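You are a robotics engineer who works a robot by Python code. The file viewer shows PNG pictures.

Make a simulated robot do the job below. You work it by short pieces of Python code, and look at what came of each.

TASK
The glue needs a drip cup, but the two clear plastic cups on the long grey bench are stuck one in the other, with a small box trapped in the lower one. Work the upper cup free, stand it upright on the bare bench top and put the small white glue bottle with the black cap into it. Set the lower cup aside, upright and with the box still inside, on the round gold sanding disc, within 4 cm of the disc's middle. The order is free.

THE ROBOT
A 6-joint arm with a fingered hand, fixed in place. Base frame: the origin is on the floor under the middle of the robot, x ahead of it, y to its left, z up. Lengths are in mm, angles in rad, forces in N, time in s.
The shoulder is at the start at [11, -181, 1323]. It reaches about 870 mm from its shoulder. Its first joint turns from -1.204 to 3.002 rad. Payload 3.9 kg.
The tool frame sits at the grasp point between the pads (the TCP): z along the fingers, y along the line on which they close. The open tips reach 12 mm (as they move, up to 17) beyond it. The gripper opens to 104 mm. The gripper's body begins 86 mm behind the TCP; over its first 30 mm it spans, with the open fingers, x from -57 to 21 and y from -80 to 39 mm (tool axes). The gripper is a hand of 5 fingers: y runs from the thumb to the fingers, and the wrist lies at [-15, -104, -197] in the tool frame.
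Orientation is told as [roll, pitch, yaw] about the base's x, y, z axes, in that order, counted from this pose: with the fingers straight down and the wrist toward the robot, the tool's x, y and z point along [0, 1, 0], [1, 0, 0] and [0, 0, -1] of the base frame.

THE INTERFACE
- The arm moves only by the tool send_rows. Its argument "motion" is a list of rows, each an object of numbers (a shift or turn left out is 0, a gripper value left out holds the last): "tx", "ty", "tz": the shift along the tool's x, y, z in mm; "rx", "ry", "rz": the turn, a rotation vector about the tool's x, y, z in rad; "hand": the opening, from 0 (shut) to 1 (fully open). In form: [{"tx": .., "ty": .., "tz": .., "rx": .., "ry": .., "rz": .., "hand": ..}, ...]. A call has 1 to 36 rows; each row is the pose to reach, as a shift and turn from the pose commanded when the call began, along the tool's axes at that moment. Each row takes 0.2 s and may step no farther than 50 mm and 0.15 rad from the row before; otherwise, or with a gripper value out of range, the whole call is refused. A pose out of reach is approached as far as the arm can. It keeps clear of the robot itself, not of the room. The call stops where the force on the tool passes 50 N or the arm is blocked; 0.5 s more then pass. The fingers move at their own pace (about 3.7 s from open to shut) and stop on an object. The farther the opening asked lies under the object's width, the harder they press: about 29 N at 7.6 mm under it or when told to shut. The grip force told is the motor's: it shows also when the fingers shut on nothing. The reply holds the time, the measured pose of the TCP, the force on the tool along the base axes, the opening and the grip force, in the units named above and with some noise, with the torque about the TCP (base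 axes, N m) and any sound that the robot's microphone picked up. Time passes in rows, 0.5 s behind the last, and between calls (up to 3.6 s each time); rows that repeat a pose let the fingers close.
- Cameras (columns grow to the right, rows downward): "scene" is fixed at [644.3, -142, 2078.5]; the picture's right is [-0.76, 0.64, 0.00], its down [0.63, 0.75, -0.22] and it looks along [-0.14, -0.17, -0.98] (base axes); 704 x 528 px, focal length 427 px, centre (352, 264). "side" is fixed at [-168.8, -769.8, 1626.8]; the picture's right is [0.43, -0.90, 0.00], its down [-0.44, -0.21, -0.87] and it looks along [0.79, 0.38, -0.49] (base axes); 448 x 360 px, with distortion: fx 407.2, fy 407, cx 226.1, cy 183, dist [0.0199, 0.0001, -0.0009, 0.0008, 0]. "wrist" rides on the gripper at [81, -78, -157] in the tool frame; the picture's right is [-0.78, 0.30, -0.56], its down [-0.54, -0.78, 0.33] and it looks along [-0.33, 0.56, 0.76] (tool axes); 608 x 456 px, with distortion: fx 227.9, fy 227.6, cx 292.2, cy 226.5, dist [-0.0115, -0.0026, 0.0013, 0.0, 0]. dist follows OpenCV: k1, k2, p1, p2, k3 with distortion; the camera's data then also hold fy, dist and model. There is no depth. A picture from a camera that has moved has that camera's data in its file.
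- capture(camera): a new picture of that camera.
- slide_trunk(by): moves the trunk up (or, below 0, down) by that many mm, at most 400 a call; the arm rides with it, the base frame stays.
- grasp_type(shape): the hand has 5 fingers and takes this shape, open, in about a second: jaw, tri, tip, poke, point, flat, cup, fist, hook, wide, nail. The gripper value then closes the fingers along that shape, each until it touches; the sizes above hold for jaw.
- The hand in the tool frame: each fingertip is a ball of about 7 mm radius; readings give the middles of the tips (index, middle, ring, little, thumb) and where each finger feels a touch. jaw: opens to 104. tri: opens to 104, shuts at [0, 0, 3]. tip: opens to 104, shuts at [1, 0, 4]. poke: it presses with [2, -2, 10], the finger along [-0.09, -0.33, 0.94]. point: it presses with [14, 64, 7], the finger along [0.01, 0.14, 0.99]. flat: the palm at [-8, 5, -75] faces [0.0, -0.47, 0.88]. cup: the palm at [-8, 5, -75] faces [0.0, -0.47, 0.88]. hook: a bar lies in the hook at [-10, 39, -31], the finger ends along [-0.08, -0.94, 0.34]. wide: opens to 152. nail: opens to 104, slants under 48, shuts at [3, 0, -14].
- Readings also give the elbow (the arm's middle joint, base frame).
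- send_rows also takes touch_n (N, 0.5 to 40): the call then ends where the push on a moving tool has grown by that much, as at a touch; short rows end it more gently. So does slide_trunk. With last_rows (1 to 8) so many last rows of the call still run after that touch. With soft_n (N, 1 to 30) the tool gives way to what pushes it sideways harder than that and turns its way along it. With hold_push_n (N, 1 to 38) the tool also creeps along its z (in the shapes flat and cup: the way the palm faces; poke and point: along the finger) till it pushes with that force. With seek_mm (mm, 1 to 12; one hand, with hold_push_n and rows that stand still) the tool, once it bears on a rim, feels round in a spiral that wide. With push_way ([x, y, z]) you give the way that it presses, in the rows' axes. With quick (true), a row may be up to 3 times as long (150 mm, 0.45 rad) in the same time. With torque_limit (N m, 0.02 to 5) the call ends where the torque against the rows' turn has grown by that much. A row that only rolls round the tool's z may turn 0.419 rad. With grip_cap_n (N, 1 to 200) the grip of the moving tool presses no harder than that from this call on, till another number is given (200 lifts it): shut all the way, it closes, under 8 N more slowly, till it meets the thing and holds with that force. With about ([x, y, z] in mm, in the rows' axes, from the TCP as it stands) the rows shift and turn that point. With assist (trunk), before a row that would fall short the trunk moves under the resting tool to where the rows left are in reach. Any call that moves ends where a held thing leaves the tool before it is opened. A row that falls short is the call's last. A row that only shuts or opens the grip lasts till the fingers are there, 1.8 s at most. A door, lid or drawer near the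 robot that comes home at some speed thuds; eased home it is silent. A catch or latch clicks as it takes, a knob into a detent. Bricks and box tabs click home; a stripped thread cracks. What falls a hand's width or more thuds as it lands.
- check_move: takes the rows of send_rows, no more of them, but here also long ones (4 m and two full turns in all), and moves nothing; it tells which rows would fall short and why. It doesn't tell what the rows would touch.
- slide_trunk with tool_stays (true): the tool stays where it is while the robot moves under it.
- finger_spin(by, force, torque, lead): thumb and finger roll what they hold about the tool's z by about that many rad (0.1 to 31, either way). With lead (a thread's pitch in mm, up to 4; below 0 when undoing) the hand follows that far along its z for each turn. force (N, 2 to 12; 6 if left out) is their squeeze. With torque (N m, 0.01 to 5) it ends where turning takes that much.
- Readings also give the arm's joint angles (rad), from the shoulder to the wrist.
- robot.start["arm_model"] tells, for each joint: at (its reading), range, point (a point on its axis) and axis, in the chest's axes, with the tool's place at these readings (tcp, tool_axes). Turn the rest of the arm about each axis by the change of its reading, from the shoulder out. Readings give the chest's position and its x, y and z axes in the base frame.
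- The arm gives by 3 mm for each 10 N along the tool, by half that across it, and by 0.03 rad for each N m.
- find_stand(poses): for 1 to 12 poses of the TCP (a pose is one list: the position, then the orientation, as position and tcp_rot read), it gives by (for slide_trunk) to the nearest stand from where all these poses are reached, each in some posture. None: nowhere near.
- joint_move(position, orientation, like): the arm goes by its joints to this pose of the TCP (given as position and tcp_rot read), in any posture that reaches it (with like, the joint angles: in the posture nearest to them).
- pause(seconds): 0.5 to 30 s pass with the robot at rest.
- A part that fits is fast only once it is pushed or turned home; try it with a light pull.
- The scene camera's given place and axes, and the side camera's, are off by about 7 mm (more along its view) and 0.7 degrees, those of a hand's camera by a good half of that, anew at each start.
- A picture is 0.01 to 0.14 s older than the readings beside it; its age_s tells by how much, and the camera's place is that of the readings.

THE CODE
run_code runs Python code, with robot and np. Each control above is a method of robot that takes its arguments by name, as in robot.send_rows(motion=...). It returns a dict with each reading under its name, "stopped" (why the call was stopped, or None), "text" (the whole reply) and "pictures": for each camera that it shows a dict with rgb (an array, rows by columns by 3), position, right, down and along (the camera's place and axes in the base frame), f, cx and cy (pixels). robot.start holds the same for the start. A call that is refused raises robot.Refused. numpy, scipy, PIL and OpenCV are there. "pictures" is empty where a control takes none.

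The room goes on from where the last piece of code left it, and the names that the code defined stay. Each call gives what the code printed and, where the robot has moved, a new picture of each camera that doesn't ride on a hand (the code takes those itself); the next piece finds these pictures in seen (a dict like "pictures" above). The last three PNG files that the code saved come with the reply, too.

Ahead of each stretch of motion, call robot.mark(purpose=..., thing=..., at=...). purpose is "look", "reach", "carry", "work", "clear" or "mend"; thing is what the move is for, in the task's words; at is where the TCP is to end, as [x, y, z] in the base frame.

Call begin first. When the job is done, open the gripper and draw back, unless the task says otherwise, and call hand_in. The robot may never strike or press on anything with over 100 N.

Request:
begin()

```text
The code runs in /workdir/runs/start0.
clock: 0.0
position: [329.9, -363.9, 1386.5]
tcp_rot: [0.004, -0.002, 0.001]
wrist_force: [-0.5, -0.5, -0.4]
ft_torque: [-0.02, 0.04, 0.03]
grip_width: 103.8
grip_force: 0.1
shape: jaw
fingertips: [[5.7, 58.2, 3.1], [-11.0, 57.8, 4.8], [-27.3, 59.2, 0.2], [-42.4, 57.9, -18.9], [0.6, -58.7, 2.0]]
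joint angles: [0.572, 2.206, 0.0, 2.206, 2.063, -1.145, 0.552]
elbow: [-69.2, -449.4, 1503.7]
trunk travel left (down, up): [-425.0, 33.0]
chest position: [-30.3, -4.6, 1322.3]
chest axes: [[1.0, 0.0002, -0.003], [-0.0002, 1.0, 0.0036], [0.003, -0.0036, 1.0]]
at 0 s; pictures: scene, side
```

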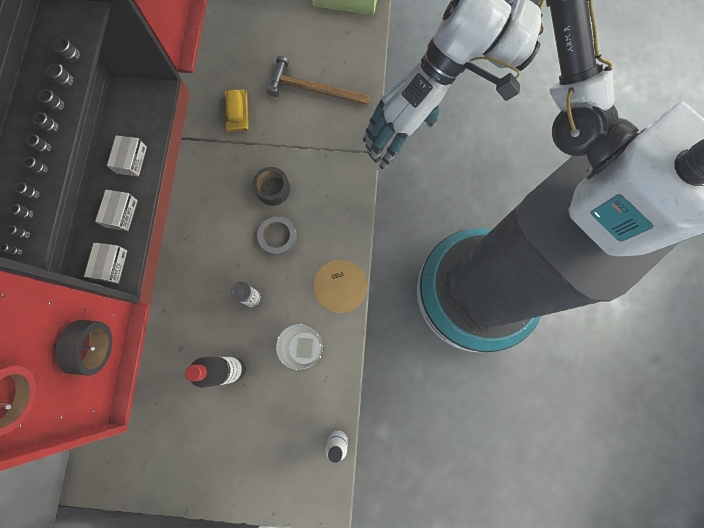

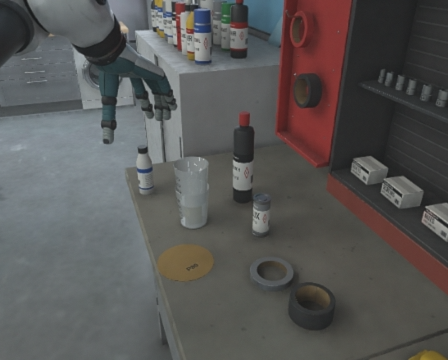

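```python
from PIL import Image
import cv2, json
s=robot.start
print(s.keys())
for k,v in s.items():
    if k not in('pictures',): print(k,v)
for c,p in s['pictures'].items():
    print(c,{k:v for k,v in p.items() if k!='rgb'})
def crop(p,box,sc,name):
    im=Image.fromarray(p['rgb'] if isinstance(p,dict) else p).crop(box)
    im=im.resize((im.width*sc,im.height*sc),Image.BICUBIC); im.save(name)
crop(s['pictures']['scene'],(170,230,400,480),4,'a.png')
crop(s['pictures']['side'],(110,100,330,300),5,'b.png')
w=robot.capture(camera='wrist')
print(w.keys(), {k:v for k,v in w['pictures']['wrist'].items() if k!='rgb'})
crop(w['pictures']['wrist'],(0,0,608,456),2,'c.png')
```

```text
dict_keys(['stopped', 'text', 'clock', 'position', 'tcp_rot', 'wrist_force', 'ft_torque', 'grip_width', 'grip_force', 'shape', 'fingertips', 'joint angles', 'elbow', 'trunk travel left (down, up)', 'chest position', 'chest axes', 'pictures', 'arm_model'])
stopped None
text clock: 0.0
position: [329.9, -363.9, 1386.5]
tcp_rot: [0.004, -0.002, 0.001]
wrist_force: [-0.5, -0.5, -0.4]
ft_torque: [-0.02, 0.04, 0.03]
grip_width: 103.8
grip_force: 0.1
shape: jaw
fingertips: [[5.7, 58.2, 3.1], [-11.0, 57.8, 4.8], [-27.3, 59.2, 0.2], [-42.4, 57.9, -18.9], [0.6, -58.7, 2.0]]
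joint angles: [0.572, 2.206, 0.0, 2.206, 2.063, -1.145, 0.552]
elbow: [-69.2, -449.4, 1503.7]
trunk travel left (down, up): [-425.0, 33.0]
chest position: [-30.3, -4.6, 1322.3]
chest axes: [[1.0, 0.0002, -0.003], [-0.0002, 1.0, 0.0036], [0.003, -0.0036, 1.0]]
clock 0.0
position [329.9, -363.9, 1386.5]
tcp_rot [0.004, -0.002, 0.001]
wrist_force [-0.5, -0.5, -0.4]
ft_torque [-0.02, 0.04, 0.03]
grip_width 103.8
grip_force 0.1
shape jaw
fingertips [[5.7, 58.2, 3.1], [-11.0, 57.8, 4.8], [-27.3, 59.2, 0.2], [-42.4, 57.9, -18.9], [0.6, -58.7, 2.0]]
joint angles [0.572, 2.206, 0.0, 2.206, 2.063, -1.145, 0.552]
elbow [-69.2, -449.4, 1503.7]
trunk travel left (down, up) [-425.0, 33.0]
chest position [-30.3, -4.6, 1322.3]
chest axes [[1.0, 0.0002, -0.003], [-0.0002, 1.0, 0.0036], [0.003, -0.0036, 1.0]]
arm_model {'at': [0.57317, 2.20697, 0.0, 2.20627, 2.06228, -1.14546, 0.55117], 'range': [[-1.15192, 2.96706], [-0.40143, 2.56563], [0.0, 0.0], [0.03491, 2.51327], [-2.86234, 2.86234], [-2.00713, 2.00713], [-3.00197, 3.00197]], 'point': [[40.8, -106.9, 1.4], [40.8, -176.6, 1.7], [8.9, -256.3, 51.6], [-40.6, -442.1, 184.1], [50.7, -415.0, 219.1], [255.2, -369.0, 267.4], [288.5, -369.3, 223.6]], 'axis': [[0.0, -1.0, 0.0036], [-0.8405, -0.0019, -0.5418], [0.0, 0.0, 0.0], [-0.4358, 0.5965, 0.674], [0.8675, 0.4779, 0.1379], [0.4171, -0.85, 0.3218], [0.6049, -0.0046, -0.7963]], 'slides': [False, False, False, False, False, False, False], 'tcp': [360.4, -355.2, 70.5], 'tool_axes': [[-0.0002, 1.0, -0.0059], [1.0, 0.0002, 0.0039], [0.0039, -0.0059, -1.0]]}
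scene {'position': array([ 644.3, -142. , 2078.5]), 'right': array([-0.7643,  0.6449,  0.    ]), 'down': array([ 0.6296,  0.7462, -0.2165]), 'along': array([-0.1396, -0.1654, -0.9763]), 'f': 427.1, 'cx': 352.0, 'cy': 264.0, 'age_s': 0.101}
wrist {'position': array([ 252.3, -285. , 1542.5]), 'right': array([ 0.2963, -0.7764,  0.5562]), 'down': array([-0.7753, -0.5356, -0.3346]), 'along': array([ 0.5578, -0.3321, -0.7607]), 'f': 227.9, 'cx': 292.2, 'cy': 226.5, 'fy': 227.6, 'dist': array([-0.0115, -0.0026,  0.0013,  0.    ,  0.    ]), 'model': 'radial', 'age_s': 0.052}
side {'position': array([-168.8, -769.8, 1626.8]), 'right': array([ 0.4331, -0.9014,  0.    ]), 'down': array([-0.4409, -0.2118, -0.8722]), 'along': array([ 0.7862,  0.3777, -0.4892]), 'f': 407.2, 'cx': 226.1, 'cy': 183.0, 'fy': 407.0, 'dist': array([ 0.0199,  0.0001, -0.0009,  0.0008,  0.    ]), 'model': 'radial', 'age_s': 0.065}
dict_keys(['stopped', 'text', 'taken', 'pictures']) {'position': array([ 252.3, -285. , 1542.5]), 'right': array([ 0.2963, -0.7764,  0.5562]), 'down': array([-0.7753, -0.5356, -0.3346]), 'along': array([ 0.5578, -0.3321, -0.7607]), 'f': 227.9, 'cx': 292.2, 'cy': 226.5, 'fy': 227.6, 'dist': array([-0.0115, -0.0026,  0.0013,  0.    ,  0.    ]), 'model': 'radial', 'age_s': 0.052}
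at 0 s; pictures: a.png, b.png, c.png
```

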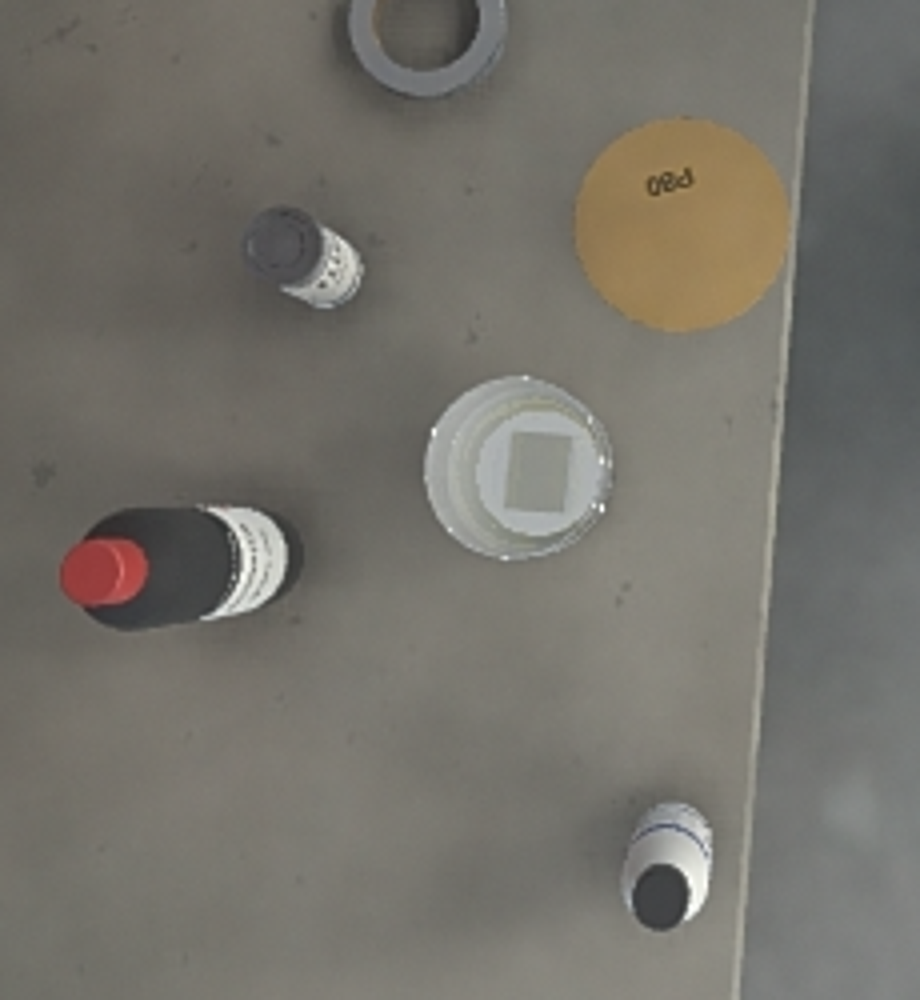

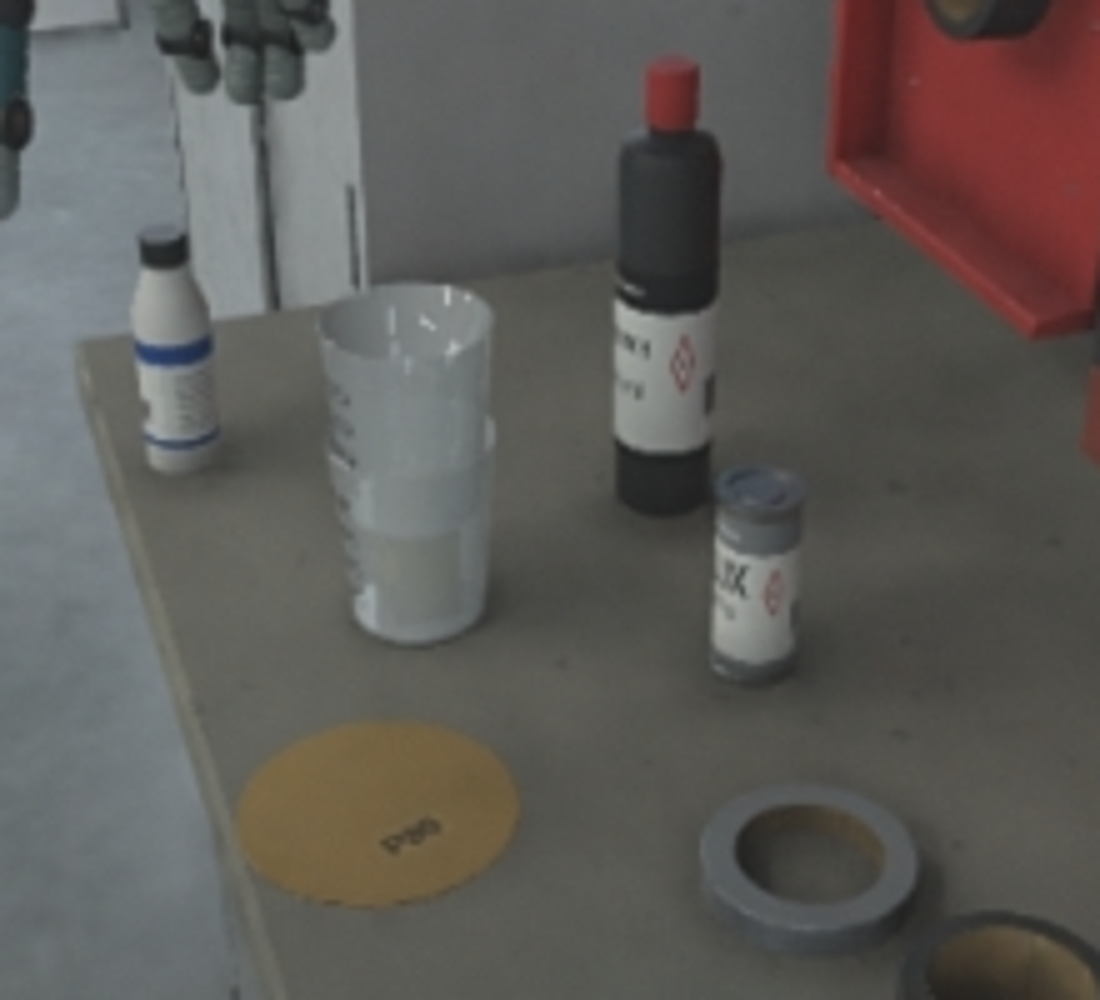

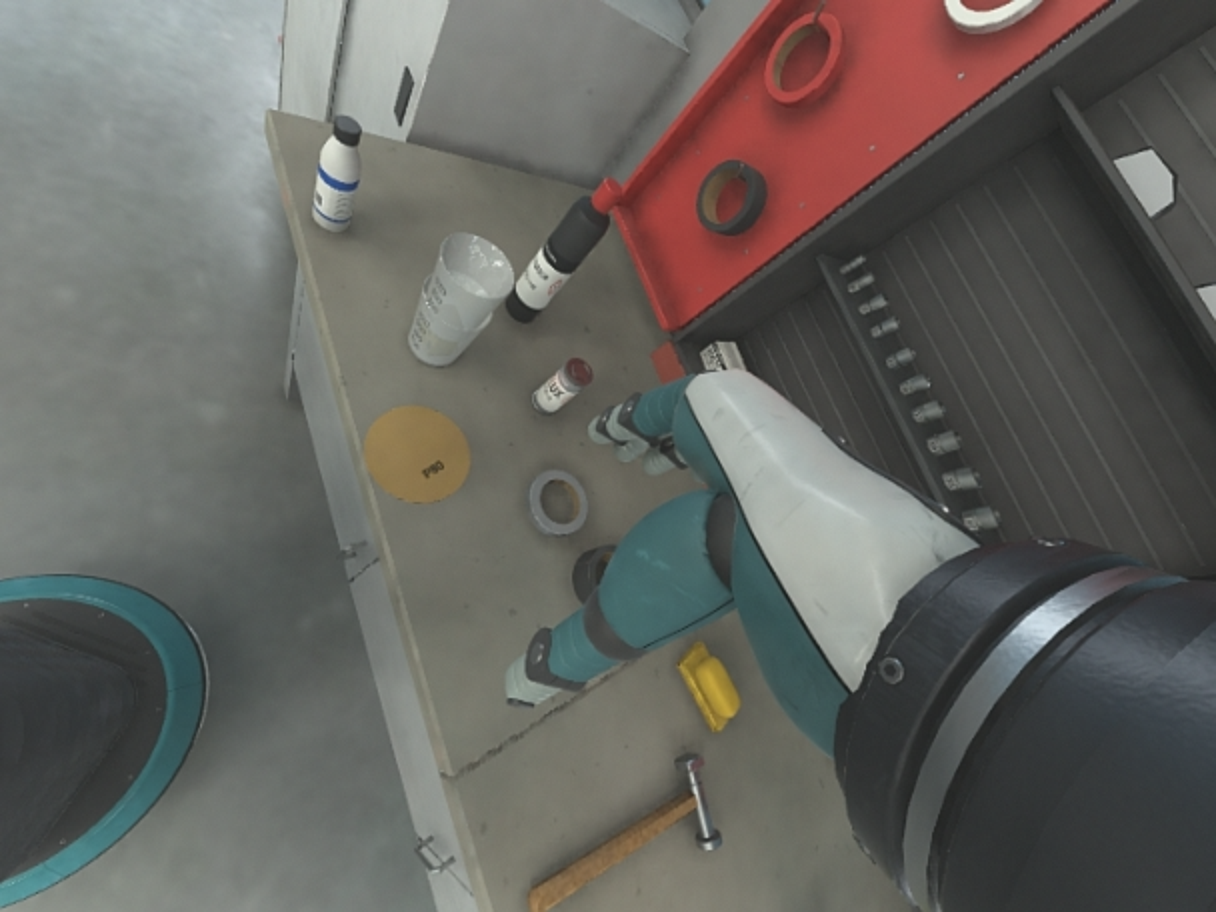

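```python
def avg(cam,n=8):
    ps=[robot.capture(camera=cam)['pictures'][cam] for _ in range(n)]
    p=dict(ps[-1]); p['rgb']=np.mean([q['rgb'].astype(float) for q in ps],0).round().astype(np.uint8)
    for k in('position','right','down','along'): p[k]=np.mean([q[k] for q in ps],0)
    return p
P0={c:avg(c) for c in('scene','side','wrist')}
from PIL import ImageDraw
def zoom(p,box,sc,name=None,grid=10,gain=None,pts=None,curves=None):
    a=p['rgb'][box[1]:box[3],box[0]:box[2]].astype(float)
    if gain:
        lo,hi=np.percentile(a,0.5),np.percentile(a,99.7); a=np.clip((a-lo)/(hi-lo)*255,0,255)
    im=Image.fromarray(a.astype(np.uint8)).resize(((box[2]-box[0])*sc,(box[3]-box[1])*sc),Image.BICUBIC)
    d=ImageDraw.Draw(im)
    T=lambda u,v:((u-box[0]+.5)*sc,(v-box[1]+.5)*sc)
    if grid:
        for u in range(-(-box[0]//grid)*grid,box[2],grid):
            x=T(u,0)[0]; d.line([x,0,x,8],fill='yellow'); d.text((x+2,8),str(u),fill='yellow')
        for v in range(-(-box[1]//grid)*grid,box[3],grid):
            y=T(0,v)[1]; d.line([0,y,8,y],fill='yellow'); d.text((10,y-5),str(v),fill='yellow')
    if pts is not None:
        for u,v in pts:
            x,y=T(u,v); d.ellipse([x-2,y-2,x+2,y+2],fill='red')
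    if curves is not None:
        for i,c in enumerate(curves):
            col=['red','lime','cyan','magenta','yellow','orange'][i%6]
            for u,v in c:
                x,y=T(u,v); d.ellipse([x-1,y-1,x+1,y+1],fill=col)
    if name: im.save(name)
    return im
def Kd(p):
    K=np.array([[p['f'],0,p['cx']],[0,p.get('fy',p['f']),p['cy']],[0,0,1.]]); return K,np.array(p.get('dist',np.zeros(5)),float)
def Rc(p): return np.array([p['right'],p['down'],p['along']])
def proj(p,X):
    X=np.atleast_2d(np.array(X,float)); K,d=Kd(p); Xc=(X-p['position'])@Rc(p).T
    return cv2.projectPoints(Xc,np.zeros(3),np.zeros(3),K,d)[0][:,0]
def ray(p,u,v):
    K,d=Kd(p); x=cv2.undistortPoints(np.array([[[u,v]]],float),K,d)[0,0]
    r=Rc(p).T@np.array([x[0],x[1],1]); return r/np.linalg.norm(r)
def tri(obs):
    A=np.zeros((3,3));b=np.zeros(3)
    for p,u,v in obs:
        r=ray(p,u,v);M=np.eye(3)-np.outer(r,r);A+=M;b+=M@p['position']
    X=np.linalg.solve(A,b); return X,[np.round(proj(p,X)[0]-[u,v],1) for p,u,v in obs]
def onz(p,u,v,z):
    r=ray(p,u,v); return p['position']+r*(z-p['position'][2])/r[2]
np.set_printoptions(precision=3,suppress=True)
zoom(P0['scene'],(265,312,335,382),14,'a.png',gain=1)
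zoom(P0['side'],(155,145,235,235),12,'b.png',gain=1)
zoom(P0['wrist'],(190,105,270,195),12,'c.png',gain=1)
```

```text
at 0 s; pictures: a.png, b.png, c.png
```

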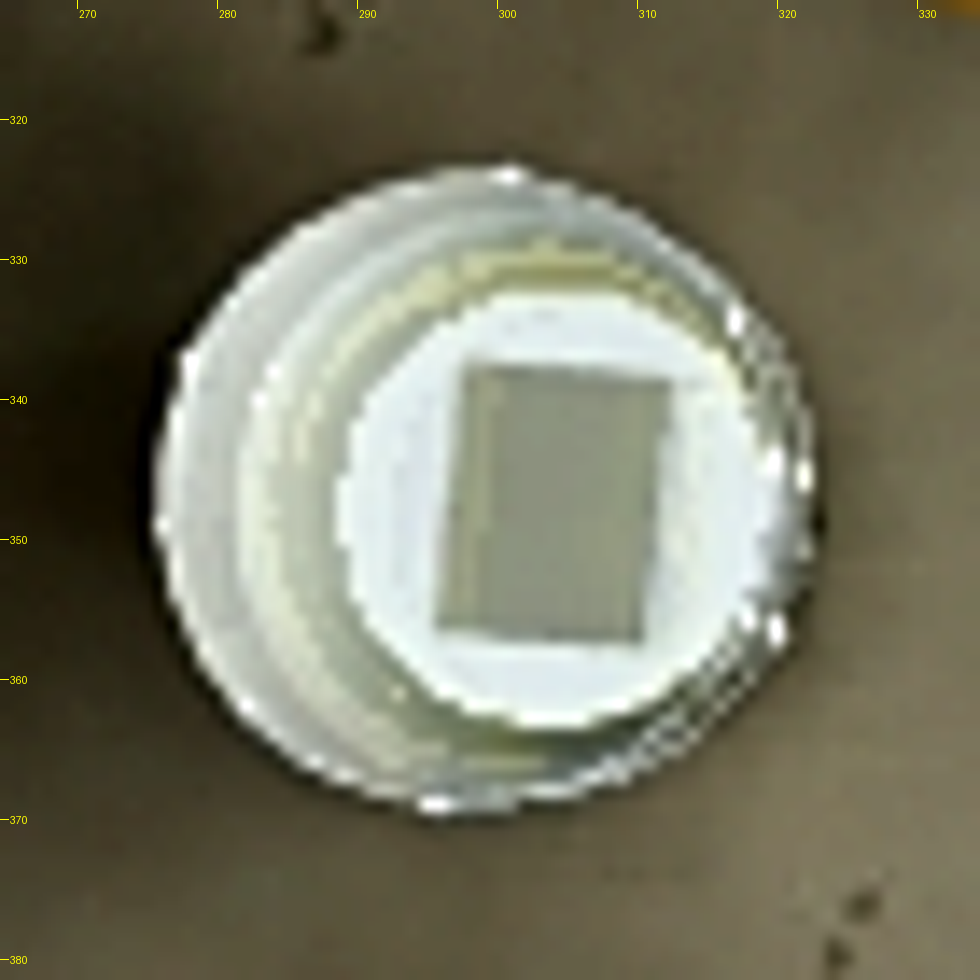

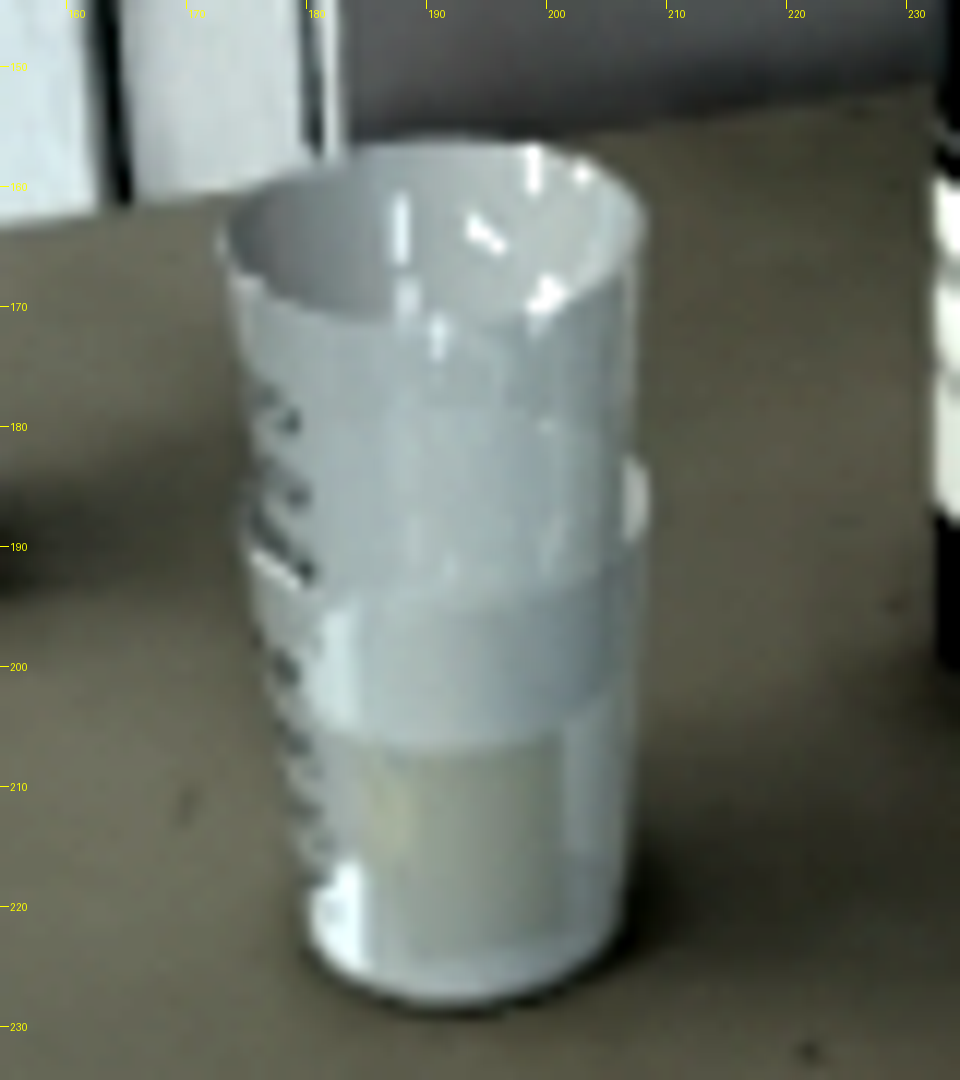

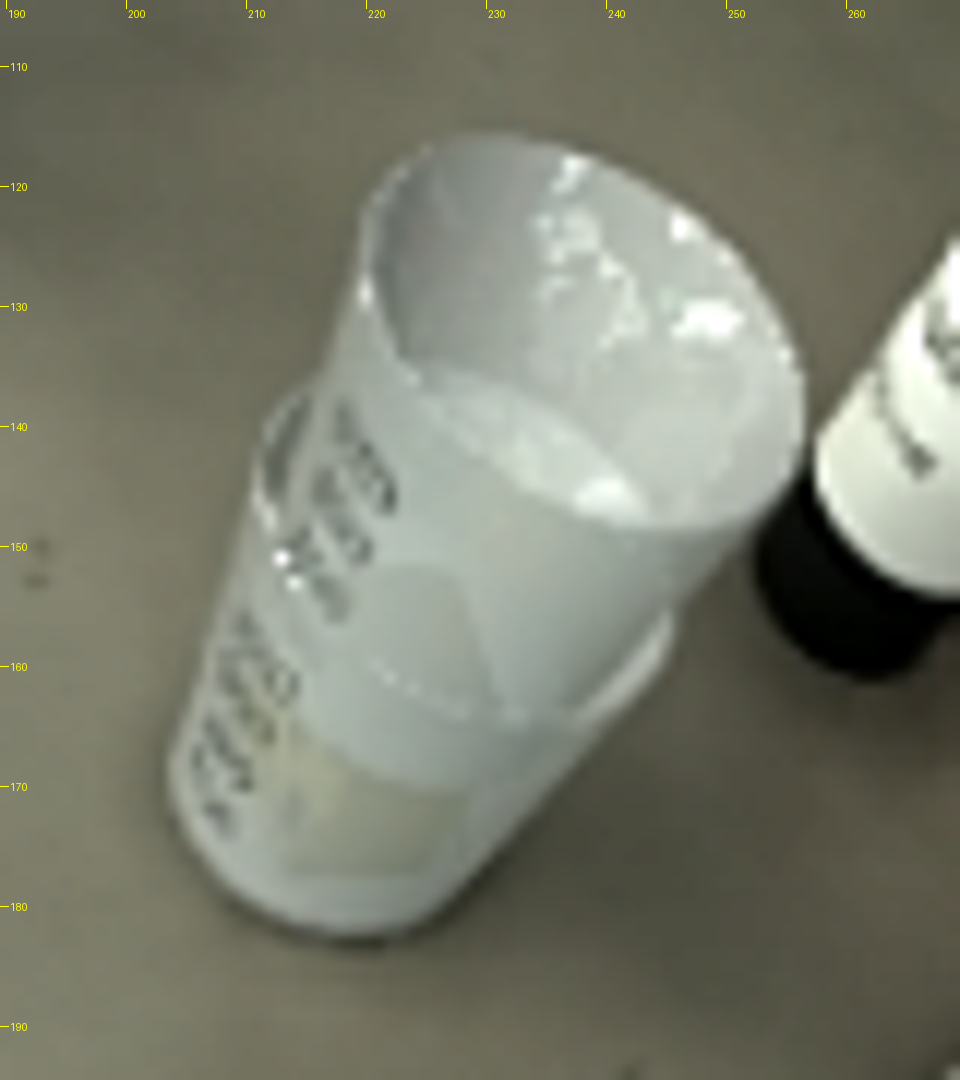

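```python
def side_by(ims,name):
    W=sum(i.width for i in ims);H=max(i.height for i in ims);o=Image.new('RGB',(W,H));x=0
    for i in ims:o.paste(i,(x,0));x+=i.width
    o.save(name)
S,D,W=P0['scene'],P0['side'],P0['wrist']
side_by([zoom(S,(316,420,358,472),12),zoom(D,(128,138,165,202),12),zoom(W,(148,50,190,124),12)],'a.png')
def discfit(p,box):
    a=p['rgb'][box[1]:box[3],box[0]:box[2]].astype(np.float32)
    m=cv2.resize(a[...,0]-a[...,2],None,fx=8,fy=8,interpolation=cv2.INTER_CUBIC)
    th=(np.percentile(m,10)+np.percentile(m,90))/2
    c=max(cv2.findContours((m>th).astype(np.uint8),cv2.RETR_EXTERNAL,cv2.CHAIN_APPROX_NONE)[0],key=cv2.contourArea)[:,0]
    return (c+.5)/8-.5+box[:2]
dc={'scene':discfit(S,(308,254,372,318)),'side':discfit(D,(152,238,220,286)),'wrist':discfit(W,(176,197,240,257))}
def circ(Q):
    A=np.c_[2*Q[:,:2],np.ones(len(Q))];x=np.linalg.lstsq(A,(Q[:,:2]**2).sum(1),rcond=None)[0];r=np.sqrt(x[2]+x[0]**2+x[1]**2)
    return x[0],x[1],r,np.std(np.linalg.norm(Q[:,:2]-x[:2],axis=1))
for z in(950,1000,1020,1040,1060):
    print(z,[np.round(circ(np.array([onz(P0[c],u,v,z) for u,v in dc[c][::10]])),1) for c in dc])
print('rim',tri([(S,299,346.5),(D,190.5,163.6),(W,238,132.3)]))
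print('base',tri([(S,304.5,347.7),(D,193.3,220),(W,217.5,170)]))
print('redcap',tri([(S,170+95/4-.5,230+572/4-.5),(D,110+673/5-.5,100+66/5-.5),(W,611/2-.5,188/2-.5)]))
print('flux',tri([(S,170+283/4-.5,230+244/4-.5),(D,110+760/5-.5,100+487/5-.5),(W,579/2-.5,372/2-.5)]))
print('glue',tri([(S,170+660/4-.5,230+902/4-.5),(D,110+162/5-.5,100+234/5-.5),(W,347/2-.5,124/2-.5)]))
```

```text
950 [array([ 545.2, -308.9,   72. ,    0.3]), array([ 509.3, -328.6,   71.1,    0.4]), array([ 530.9, -315.1,   69.6,    0.3])]
1000 [array([ 549.6, -301.5,   68.8,    0.3]), array([ 459.2, -361.2,   65.9,    0.4]), array([ 507.4, -312.6,   63.8,    0.3])]
1020 [array([ 551.3, -298.6,   67.5,    0.3]), array([ 439.2, -374.3,   63.8,    0.3]), array([ 498. , -311.5,   61.4,    0.3])]
1040 [array([ 553.1, -295.6,   66.3,    0.3]), array([ 419.2, -387.3,   61.7,    0.3]), array([ 488.6, -310.5,   59.1,    0.2])]
1060 [array([ 554.8, -292.7,   65. ,    0.3]), array([ 399.1, -400.3,   59.6,    0.3]), array([ 479.2, -309.5,   56.7,    0.2])]
rim (array([ 715.04 , -238.146, 1112.69 ]), [array([ 0.8, -0.6]), array([1.4, 0.3]), array([-0.9, -1.3])])
base (array([ 718.99 , -241.509,  923.699]), [array([1.8, 0.2]), array([ 2.7, -1. ]), array([-1.3,  0.1])])
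redcap (array([ 896.452, -320.878, 1214.71 ]), [array([ 1.7, -0.3]), array([1.1, 1.1]), array([ 0.5, -2. ])])
flux (array([ 746.241, -442.674, 1040.132]), [array([ 1.1, -0.2]), array([1.2, 0.1]), array([-0.2, -0.8])])
glue (array([ 801.68 ,  -10.667, 1085.986]), [array([ 1.1, -0.8]), array([2.4, 0.4]), array([-2.3, -2.4])])
at 0 s; pictures: a.png
```

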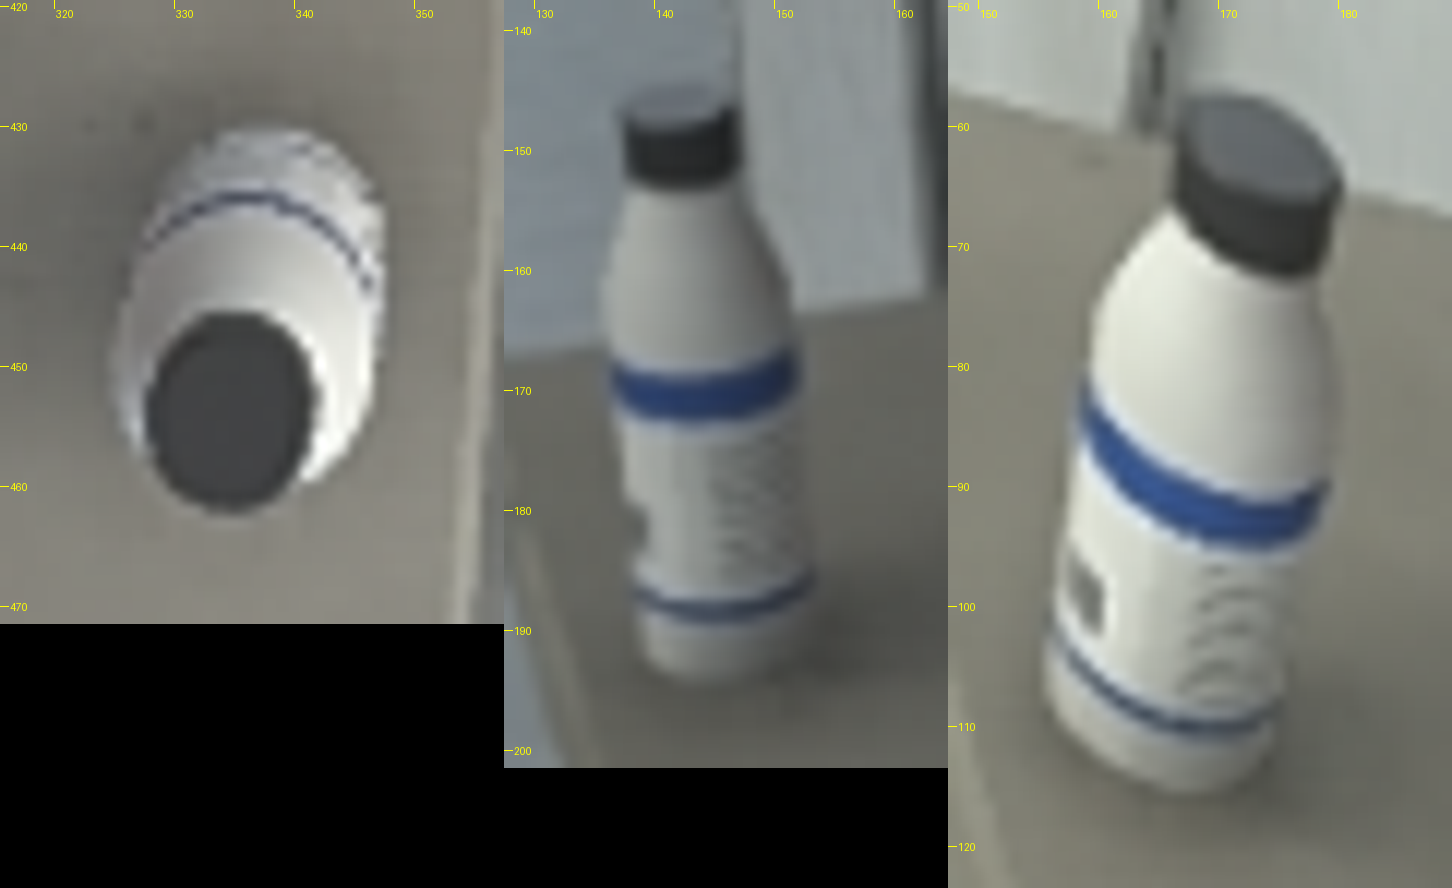

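```python
from scipy.spatial.transform import Rotation as Rot
R0=np.array([[0,1,0],[1,0,0],[0,0,-1.]]).T
def Rtool(rpy): return Rot.from_euler('xyz',rpy).as_matrix()@R0
def rpy_of(R): return Rot.from_matrix(R@R0.T).as_euler('xyz')
def tips(r): return np.array(r['position'])+np.array(r['fingertips'])@Rtool(r['tcp_rot']).T
T0=tips(s); print(T0)
for c in P0: print(c,proj(P0[c],T0))
zoom(S,(355,95,450,180),10,'a.png',pts=proj(S,T0))
zoom(D,(90,70,190,155),10,'b.png',pts=proj(D,T0),gain=1)
zoom(W,(240,185,370,365),6,'c.png',pts=proj(W,T0))
```

```text
[[ 388.1   -358.129 1383.539]
 [ 387.721 -374.823 1381.772]
 [ 389.128 -391.14  1386.309]
 [ 387.805 -406.317 1405.346]
 [ 271.204 -363.351 1384.385]]
scene [[384.136 165.984]
 [378.013 159.604]
 [371.498 152.372]
 [366.83  140.527]
 [431.366 124.785]]
side [[151.778 114.009]
 [159.77  116.487]
 [168.01  115.148]
 [174.457 105.902]
 [110.112 137.685]]
wrist [[301.07  213.186]
 [312.688 223.401]
 [327.877 229.497]
 [352.239 232.524]
 [261.009 342.74 ]]
at 0 s; pictures: a.png, b.png, c.png
```

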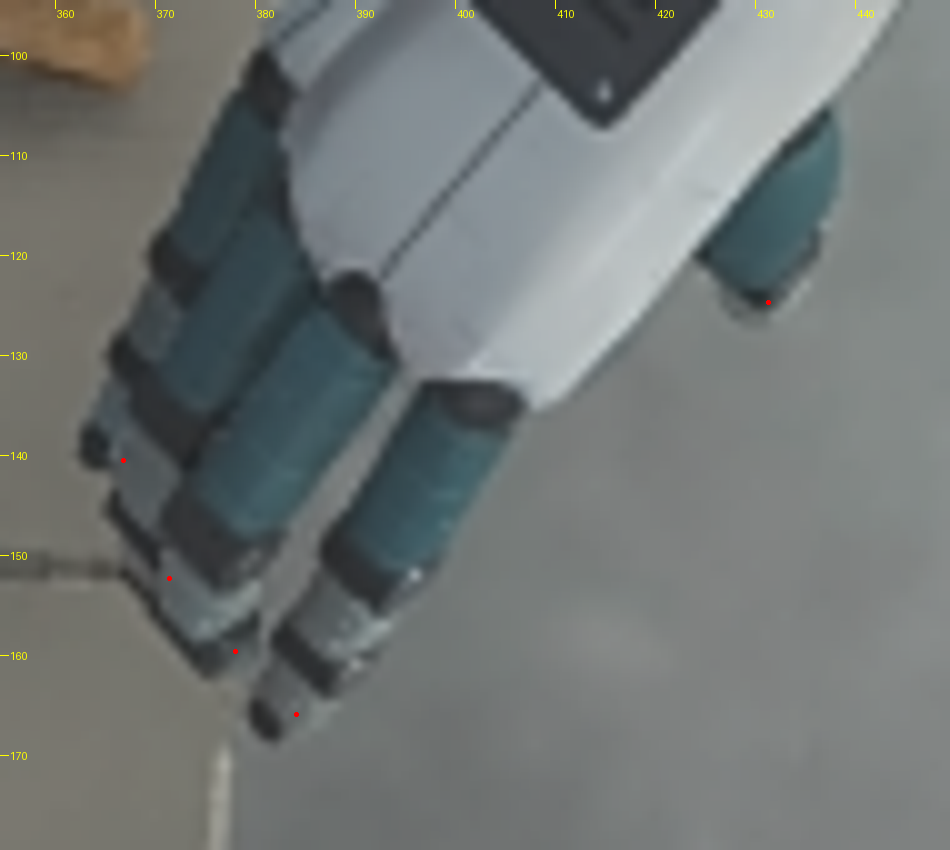

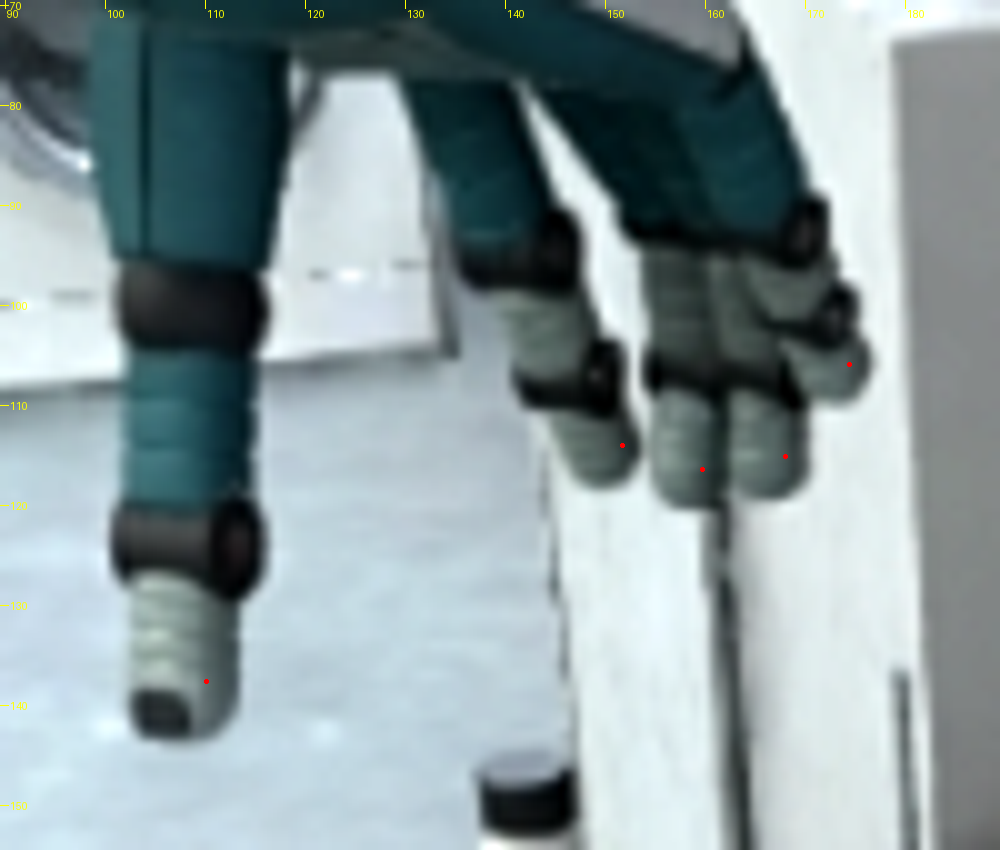

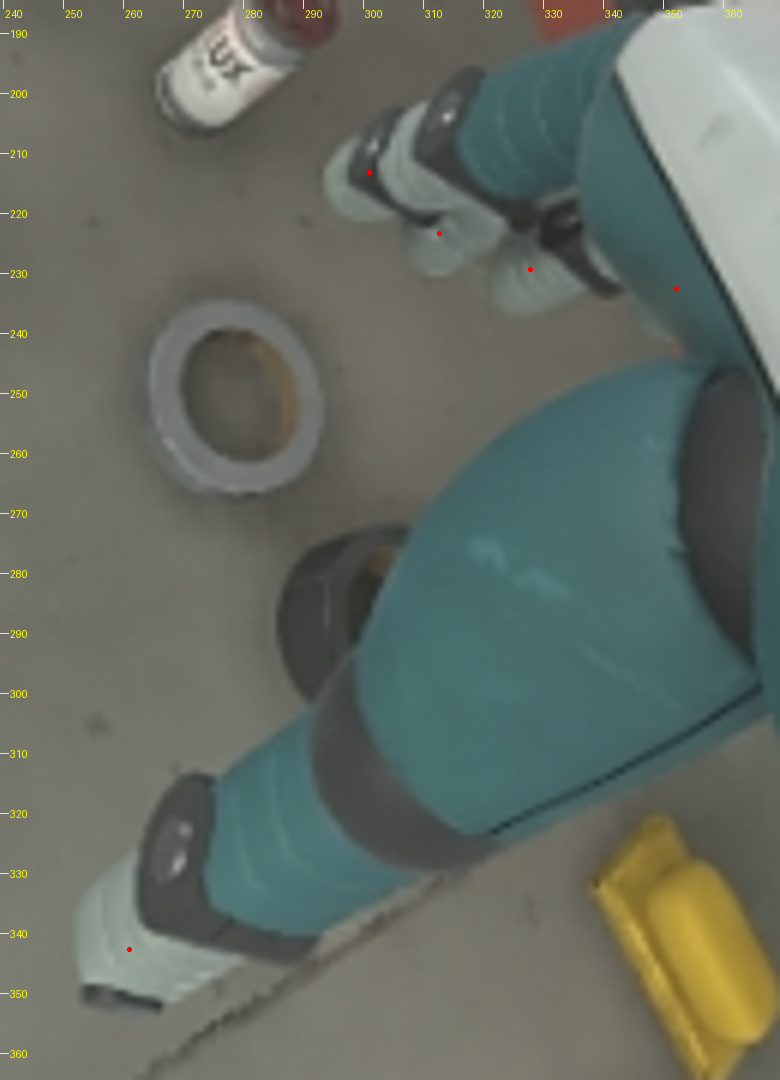

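```python
from scipy.optimize import least_squares
def px(box,sc,pts): return np.array(pts,float)/sc-.5+box
def adj(p,e):
    q=dict(p); R=Rot.from_rotvec(e[3:]).as_matrix()@Rc(p)
    q['position']=p['position']+Rc(p).T@e[:3]; q['right'],q['down'],q['along']=R; return q
th=np.linspace(0,2*np.pi,361)
def ring(x,y,z,r): return np.c_[x+r*np.cos(th),y+r*np.sin(th),z+0*th]
def dcurve(C,pts):
    out=[]
    a=C[:-1];b=C[1:];ab=b-a;cen=C.mean(0)
    for q in pts:
        t=np.clip(((q-a)*ab).sum(1)/(ab**2).sum(1),0,1);n=a+t[:,None]*ab;d=np.linalg.norm(n-q,axis=1);i=d.argmin()
        out.append(d[i]*np.sign((q-n[i])@(n[i]-cen)))
    return np.array(out)
sc_=lambda p:px((265,312),14,p); sd_=lambda p:px((155,145),12,p); wr_=lambda p:px((190,105),12,p)
gs=lambda p:px((316,420),12,p); gd=lambda p:px((128,138),12,np.array(p)-[504,0]); gw=lambda p:px((148,50),12,np.array(p)-[948,0])
E=[('scene',S,'urim',sc_([(152,490),(480,166),(470,812),(247,265),(245,715),(690,245)])),
('side',D,'urim',sd_([(218,240),(647,215),(440,134),(430,324),(590,162),(300,305)])),
('wrist',W,'urim',wr_([(360,250),(490,132),(805,400),(680,530),(420,385),(722,238)])),
('side',D,'lrim',sd_([(240,520),(650,500),(430,595)])),
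('wrist',W,'lrim',wr_([(253,470),(310,383),(675,620),(590,714),(510,720),(380,678),(278,560)])),
('side',D,'base',sd_([(308,920),(625,900),(450,1003),(350,975),(570,970)])),
('wrist',W,'base',wr_([(167,770),(350,937),(440,907),(220,885)])),
('side',D,'ubase',sd_([(430,750),(612,680),(560,728),(330,733)])),
('scene',S,'cap',gs([(145,430),(230,514),(316,432),(170,490),(290,490)])),
('side',D,'cap',gd([(618,110),(740,104),(678,85),(680,130)])),
('wrist',W,'cap',gw([(1183,120),(1230,92),(1342,180),(1295,205),(1220,175),(1305,120)])),
('side',D,'gbase',gd([(645,655),(720,685),(810,645),(780,673)])),
('wrist',W,'gbase',gw([(1045,690),(1100,765),(1190,793),(1265,745)])),
('scene',S,'gbase',gs([(270,125),(200,150),(345,155)])),
]+[(c,P0[c],'disc',dc[c][::len(dc[c])//10]) for c in dc]
TP=[('side',D,T0,[(149.5,114.2),(158.2,116.3),(166.3,115.3),(172.7,105.9),(107.8,138.3)],.7),
('scene',S,T0[[0,4]],[(383,165.3),(430,123.5)],1.2),
('wrist',W,T0[[0,1,2,4]],[(300.3,214),(313,223.7),(327.5,230),(261.5,342.5)],1.5)]
FP=[[('scene',S,170+92/4-.5,230+572/4-.5),('side',D,110+673/5-.5,100+66/5-.5),('wrist',W,612/2-.5,188/2-.5)],
[('scene',S,170+283/4-.5,230+244/4-.5),('side',D,110+760/5-.5,100+487/5-.5),('wrist',W,579/2-.5,372/2-.5)]]
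names=['cx','cy','zt','zu','ru','zl','rb','gx','gy','gz','gr','grb','dx','dy','dr']
x0=np.r_[717,-240,920,1112,50,1050,42,801,-10,1086,16,27,543,-312,74,np.zeros(18)]
def rings(x):
    m=dict(zip(names,x))
    return dict(urim=ring(m['cx'],m['cy'],m['zu'],m['ru']),lrim=ring(m['cx'],m['cy'],m['zl'],m['ru']),base=ring(m['cx'],m['cy'],m['zt'],m['rb']),
     ubase=ring(m['cx'],m['cy'],m['zu']-m['zl']+m['zt'],m['rb']),cap=ring(m['gx'],m['gy'],m['gz'],m['gr']),gbase=ring(m['gx'],m['gy'],m['zt']+2,m['grb']),disc=ring(m['dx'],m['dy'],m['zt']+1,m['dr']))
def errs(x): return dict(scene=x[15:21],side=x[21:27],wrist=x[27:33])
def res(x):
    rg=rings(x);e=errs(x);o=[]
    for c,p,n,pts in E:o+=list(dcurve(proj(adj(p,e[c]),rg[n]),pts)/.4)
    for c,p,X,uv,sg in TP:o+=list(((proj(adj(p,e[c]),X)-uv)/sg).ravel())
    for f in FP:
        ob=[(adj(p,e[c]),u,v) for c,p,u,v in f];X=tri(ob)[0]
        for p,u,v in ob:o+=list((proj(p,X)[0]-[u,v])/.8)
    for c,k in(('scene',1),('side',1),('wrist',.55)):o+=list(e[c]/(k*np.array([4,4,7,.007,.007,.007])))
    return np.array(o)
f=least_squares(res,x0,x_scale=np.r_[np.ones(15),np.tile([1,1,1,.001,.001,.001],3)],loss='soft_l1')
X=f.x;M=dict(zip(names,X));sd=np.sqrt(np.diag(np.linalg.inv(f.jac.T@f.jac)))
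for n,v,q in zip(names,X,sd):print(n,round(v,1),round(q,1))
print(errs(X),np.abs(f.fun).max(),f.cost)
EC=errs(X);rg=rings(X)
side_by([zoom(adj(p,EC[c]),b,8,gain=1,curves=[proj(adj(p,EC[c]),rg[n][::5]) for n in('urim','lrim','base','ubase')]) for c,p,b in(('scene',S,(265,312,335,382)),('side',D,(165,145,220,235)),('wrist',W,(195,105,265,195)))],'a.png')
```

```text
cx 718.2 3.1
cy -238.7 1.9
zt 920.9 4.1
zu 1114.5 2.7
ru 49.8 0.4
zl 1041.6 3.3
rb 39.7 0.6
gx 803.8 4.0
gy -11.0 3.2
gz 1087.3 3.2
gr 15.5 0.4
grb 25.2 0.7
dx 543.7 2.3
dy -312.2 1.6
dr 73.7 0.6
{'scene': array([ 3.38 ,  1.83 ,  2.829, -0.   ,  0.003, -0.002]), 'side': array([-3.531, -1.65 ,  7.643,  0.001, -0.007, -0.002]), 'wrist': array([ 0.584, -0.049, -6.675, -0.003,  0.003, -0.   ])} 2.3755337574264104 19.55488162373195
at 0 s; pictures: a.png
```

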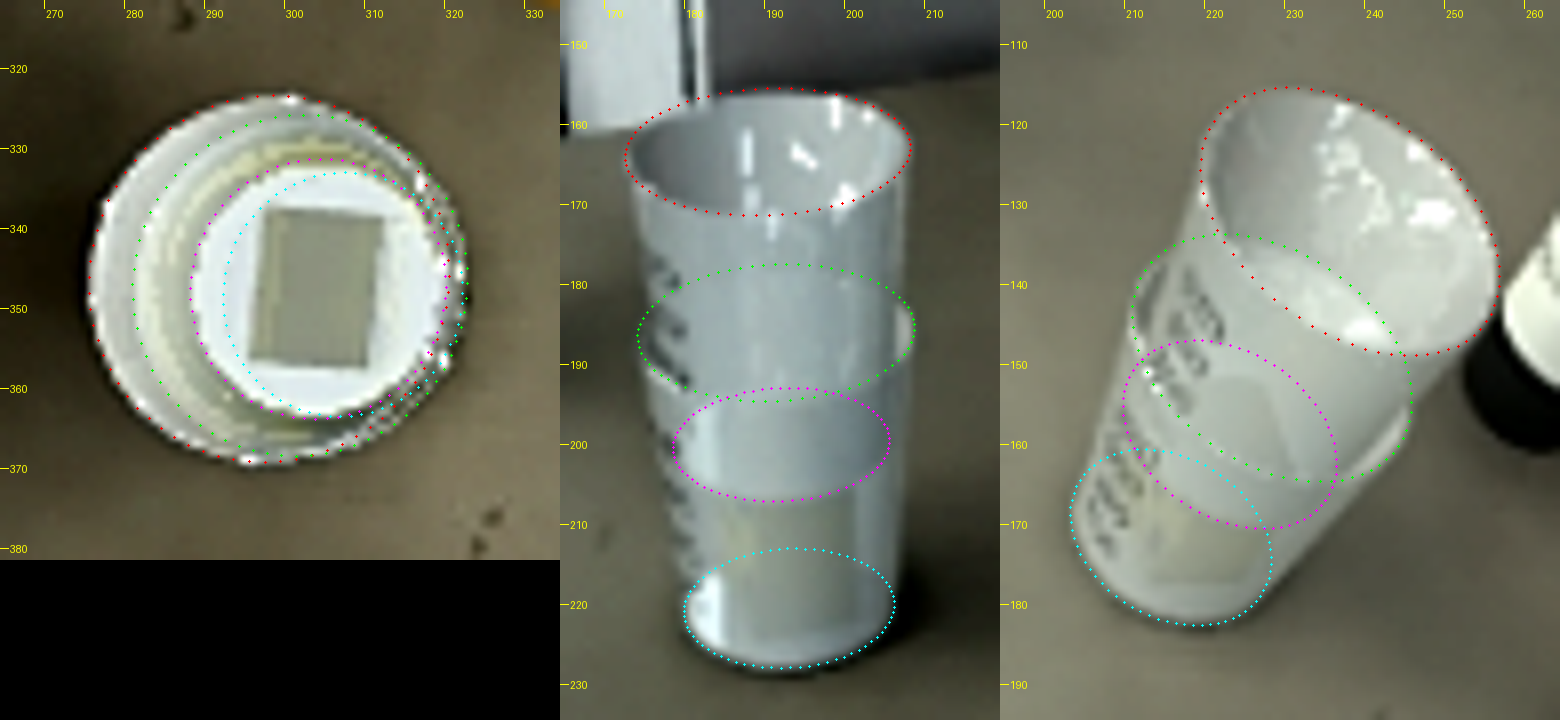

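```python
AM=s['arm_model'];q0=np.array(AM['at']);RG=np.array(AM['range'])
def fk(q,chest=None):
    cp,ca=chest if chest is not None else (np.array(s['chest position']),np.array(s['chest axes']).T)
    R=np.eye(3);t=np.zeros(3);pts=[]
    for i in range(7):
        p=np.array(AM['point'][i]);a=np.array(AM['axis'][i]);pts.append(R@p+t)
        if np.linalg.norm(a)<.5:continue
        Ri=Rot.from_rotvec(a/np.linalg.norm(a)*(q[i]-q0[i])).as_matrix();t=t+R@(p-Ri@p);R=R@Ri
    return cp+ca@(R@np.array(AM['tcp'])+t),ca@R@np.array(AM['tool_axes']).T,cp+np.array(pts)@ca.T
IDX=[0,1,3,4,5,6]
def ik(p,R,qs,chest=None):
    def r(x):
        q=np.zeros(7);q[IDX]=x;a,b,_=fk(q,chest);return np.r_[a-p,200*Rot.from_matrix(b@R.T).as_rotvec()]
    f=least_squares(r,np.clip(np.array(qs)[IDX],RG[IDX,0]+1e-3,RG[IDX,1]-1e-3),bounds=(RG[IDX,0],RG[IDX,1]));q=np.zeros(7);q[IDX]=f.x
    return q,np.linalg.norm(f.fun)
def Rside(az,tilt):
    az,tilt=np.radians([az,tilt]);z=np.array([np.cos(az)*np.cos(tilt),np.sin(az)*np.cos(tilt),-np.sin(tilt)]);y=np.array([np.sin(az),-np.cos(az),0]);return np.c_[np.cross(y,z),y,z]
def ikpath(pa,Ra,pb,Rb,q,n=10,chest=None):
    rv=Rot.from_matrix(Ra.T@Rb).as_rotvec();mx=0
    for t in np.linspace(0,1,n+1)[1:]:
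        q,e=ik(pa+(pb-pa)*t,Ra@Rot.from_rotvec(rv*t).as_matrix(),q,chest);mx=max(mx,e)
    return q,mx
pS,RS,_=fk(q0);print(pS,_[3])
for nm,p in(('upper',[718,-239,1098]),('lower',[718,-239,1022]),('disc',[544,-312,1022]),('glue',[804,-11,1076])):
    for az in(0,25,50):
        for tilt in((10,) if nm!='glue' else (20,35,50)):
            q,e=ikpath(pS,RS,np.array(p,float),Rside(az,tilt),q0);pts=fk(q)[2]
            print(nm,az,tilt,q.round(2),round(e,1),pts[3].round(),pts[5].round())
for tilt in(20,35,50,70,90):
    print(tilt,robot.find_stand(poses=[[804,-11,1076]+list(map(float,rpy_of(Rside(50 if tilt<60 else 85,tilt))))])['text'])
Sa,Da,Wa=adj(S,EC['scene']),adj(D,EC['side']),adj(W,EC['wrist'])
Rs=Rtool(s['tcp_rot'])
for n,o in(('iDIP',[(Sa,386,160.5),(Da,146.3,107.5)]),('iPIP',[(Sa,391.5,151.5),(Da,141.5,95)]),('mDIP',[(Sa,375,157),(Da,157.7,106.5)]),('mPIP',[(Sa,376.5,149),(Da,156.5,91)]),('tIP',[(Da,108.3,124),(Wa,278,332)]),('tMP',[(Da,108.7,99.5),(Wa,312,309)])):
    Xp,e=tri(o);print(n,(Xp-s['position'])@Rs,e)
```

```text
[ 330.383 -359.982 1390.44 ] [ -70.259 -447.371 1504.93 ]
upper 0 10 [ 0.6  -0.12  0.    1.03 -1.4  -0.74  2.79] 0.9 [ 220. -140. 1069.] [ 521. -135. 1117.]
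upper 25 10 [-1.05  2.57  0.    1.69  2.33  0.91  1.56] 160.4 [ 266. -361. 1435.] [ 428. -418. 1171.]
upper 50 10 [-1.14  2.57  0.    1.52  1.98  0.92  1.78] 118.4 [ 275. -361. 1412.] [ 465. -437. 1170.]
lower 0 10 [ 0.57 -0.09  0.    0.87 -1.52 -0.7   3.  ] 10.4 [ 214. -151. 1062.] [ 518. -138. 1055.]
lower 25 10 [ 0.49  0.07  0.    0.97 -1.37 -0.18  2.92] 4.5 [ 192. -205. 1046.] [ 495. -228. 1041.]
lower 50 10 [ 0.55  0.21  0.    1.18  0.96 -0.43  0.69] 0.7 [ 205. -249. 1063.] [ 511. -323. 1042.]
disc 0 10 [ 0.02  0.02  0.    1.62 -1.24 -0.68  2.76] 38.1 [  47. -189.  993.] [ 347. -208. 1041.]
disc 25 10 [-0.06  0.25  0.    1.71 -0.62 -0.33  2.35] 48.8 [  19. -264. 1002.] [ 321. -301. 1041.]
disc 50 10 [-0.02  0.57  0.    1.44 -1.    0.29  3.  ] 50.7 [  34. -359. 1043.] [ 337. -396. 1039.]
glue 0 20 [-0.81  2.57  0.    1.68  1.09  0.24  3.  ] 387.9 [ 234. -361. 1491.] [ 488. -365. 1304.]
glue 0 35 [-0.8   2.57  0.    1.71  1.02  0.19  3.  ] 376.7 [ 232. -361. 1494.] [ 484. -356. 1304.]
glue 0 50 [-0.8   2.57  0.    1.73  0.97  0.15  3.  ] 371.1 [ 231. -361. 1495.] [ 480. -349. 1302.]
glue 25 20 [-0.96  2.57  0.    1.72  1.79  0.72  1.98] 353.9 [ 255. -361. 1458.] [ 459. -397. 1219.]
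glue 25 35 [-0.82  2.57  0.    1.65  0.88  0.28  3.  ] 347.6 [ 234. -361. 1490.] [ 492. -357. 1309.]
glue 25 50 [-0.8   2.57  0.    1.68  0.78  0.21  3.  ] 344.0 [ 231. -361. 1495.] [ 486. -346. 1312.]
glue 50 20 [-0.99  2.57  0.    1.67  1.66  0.8   1.94] 323.6 [ 259. -361. 1450.] [ 470. -400. 1217.]
glue 50 35 [-0.96  2.57  0.    1.62  1.46  0.66  2.1 ] 324.8 [ 255. -361. 1458.] [ 486. -397. 1244.]
glue 50 50 [-0.89  2.57  0.    1.59  1.07  0.47  2.5 ] 328.7 [ 245. -361. 1474.] [ 500. -379. 1288.]
20 by: -300.0
35 by: -300.0
50 by: -200.0
70 by: None
90 by: None
iDIP [ 7.64  54.156 -9.653] [array([0.4, 0.1]), array([ 0.5, -0. ])]
iPIP [  8.929  45.722 -33.57 ] [array([0.3, 0.1]), array([0.3, 0. ])]
mDIP [ -8.932  64.553 -10.783] [array([0.6, 0.2]), array([ 0.6, -0. ])]
mPIP [ -9.152  63.508 -37.942] [array([0.3, 0.1]), array([ 0.3, -0. ])]
tIP [  0.805 -53.262 -18.172] [array([-0.3,  0.2]), array([ 0.7, -0.4])]
tMP [  3.507 -41.064 -51.857] [array([ 0.1, -0. ]), array([-0.1,  0. ])]
at 0 s; pictures: scene, side
```

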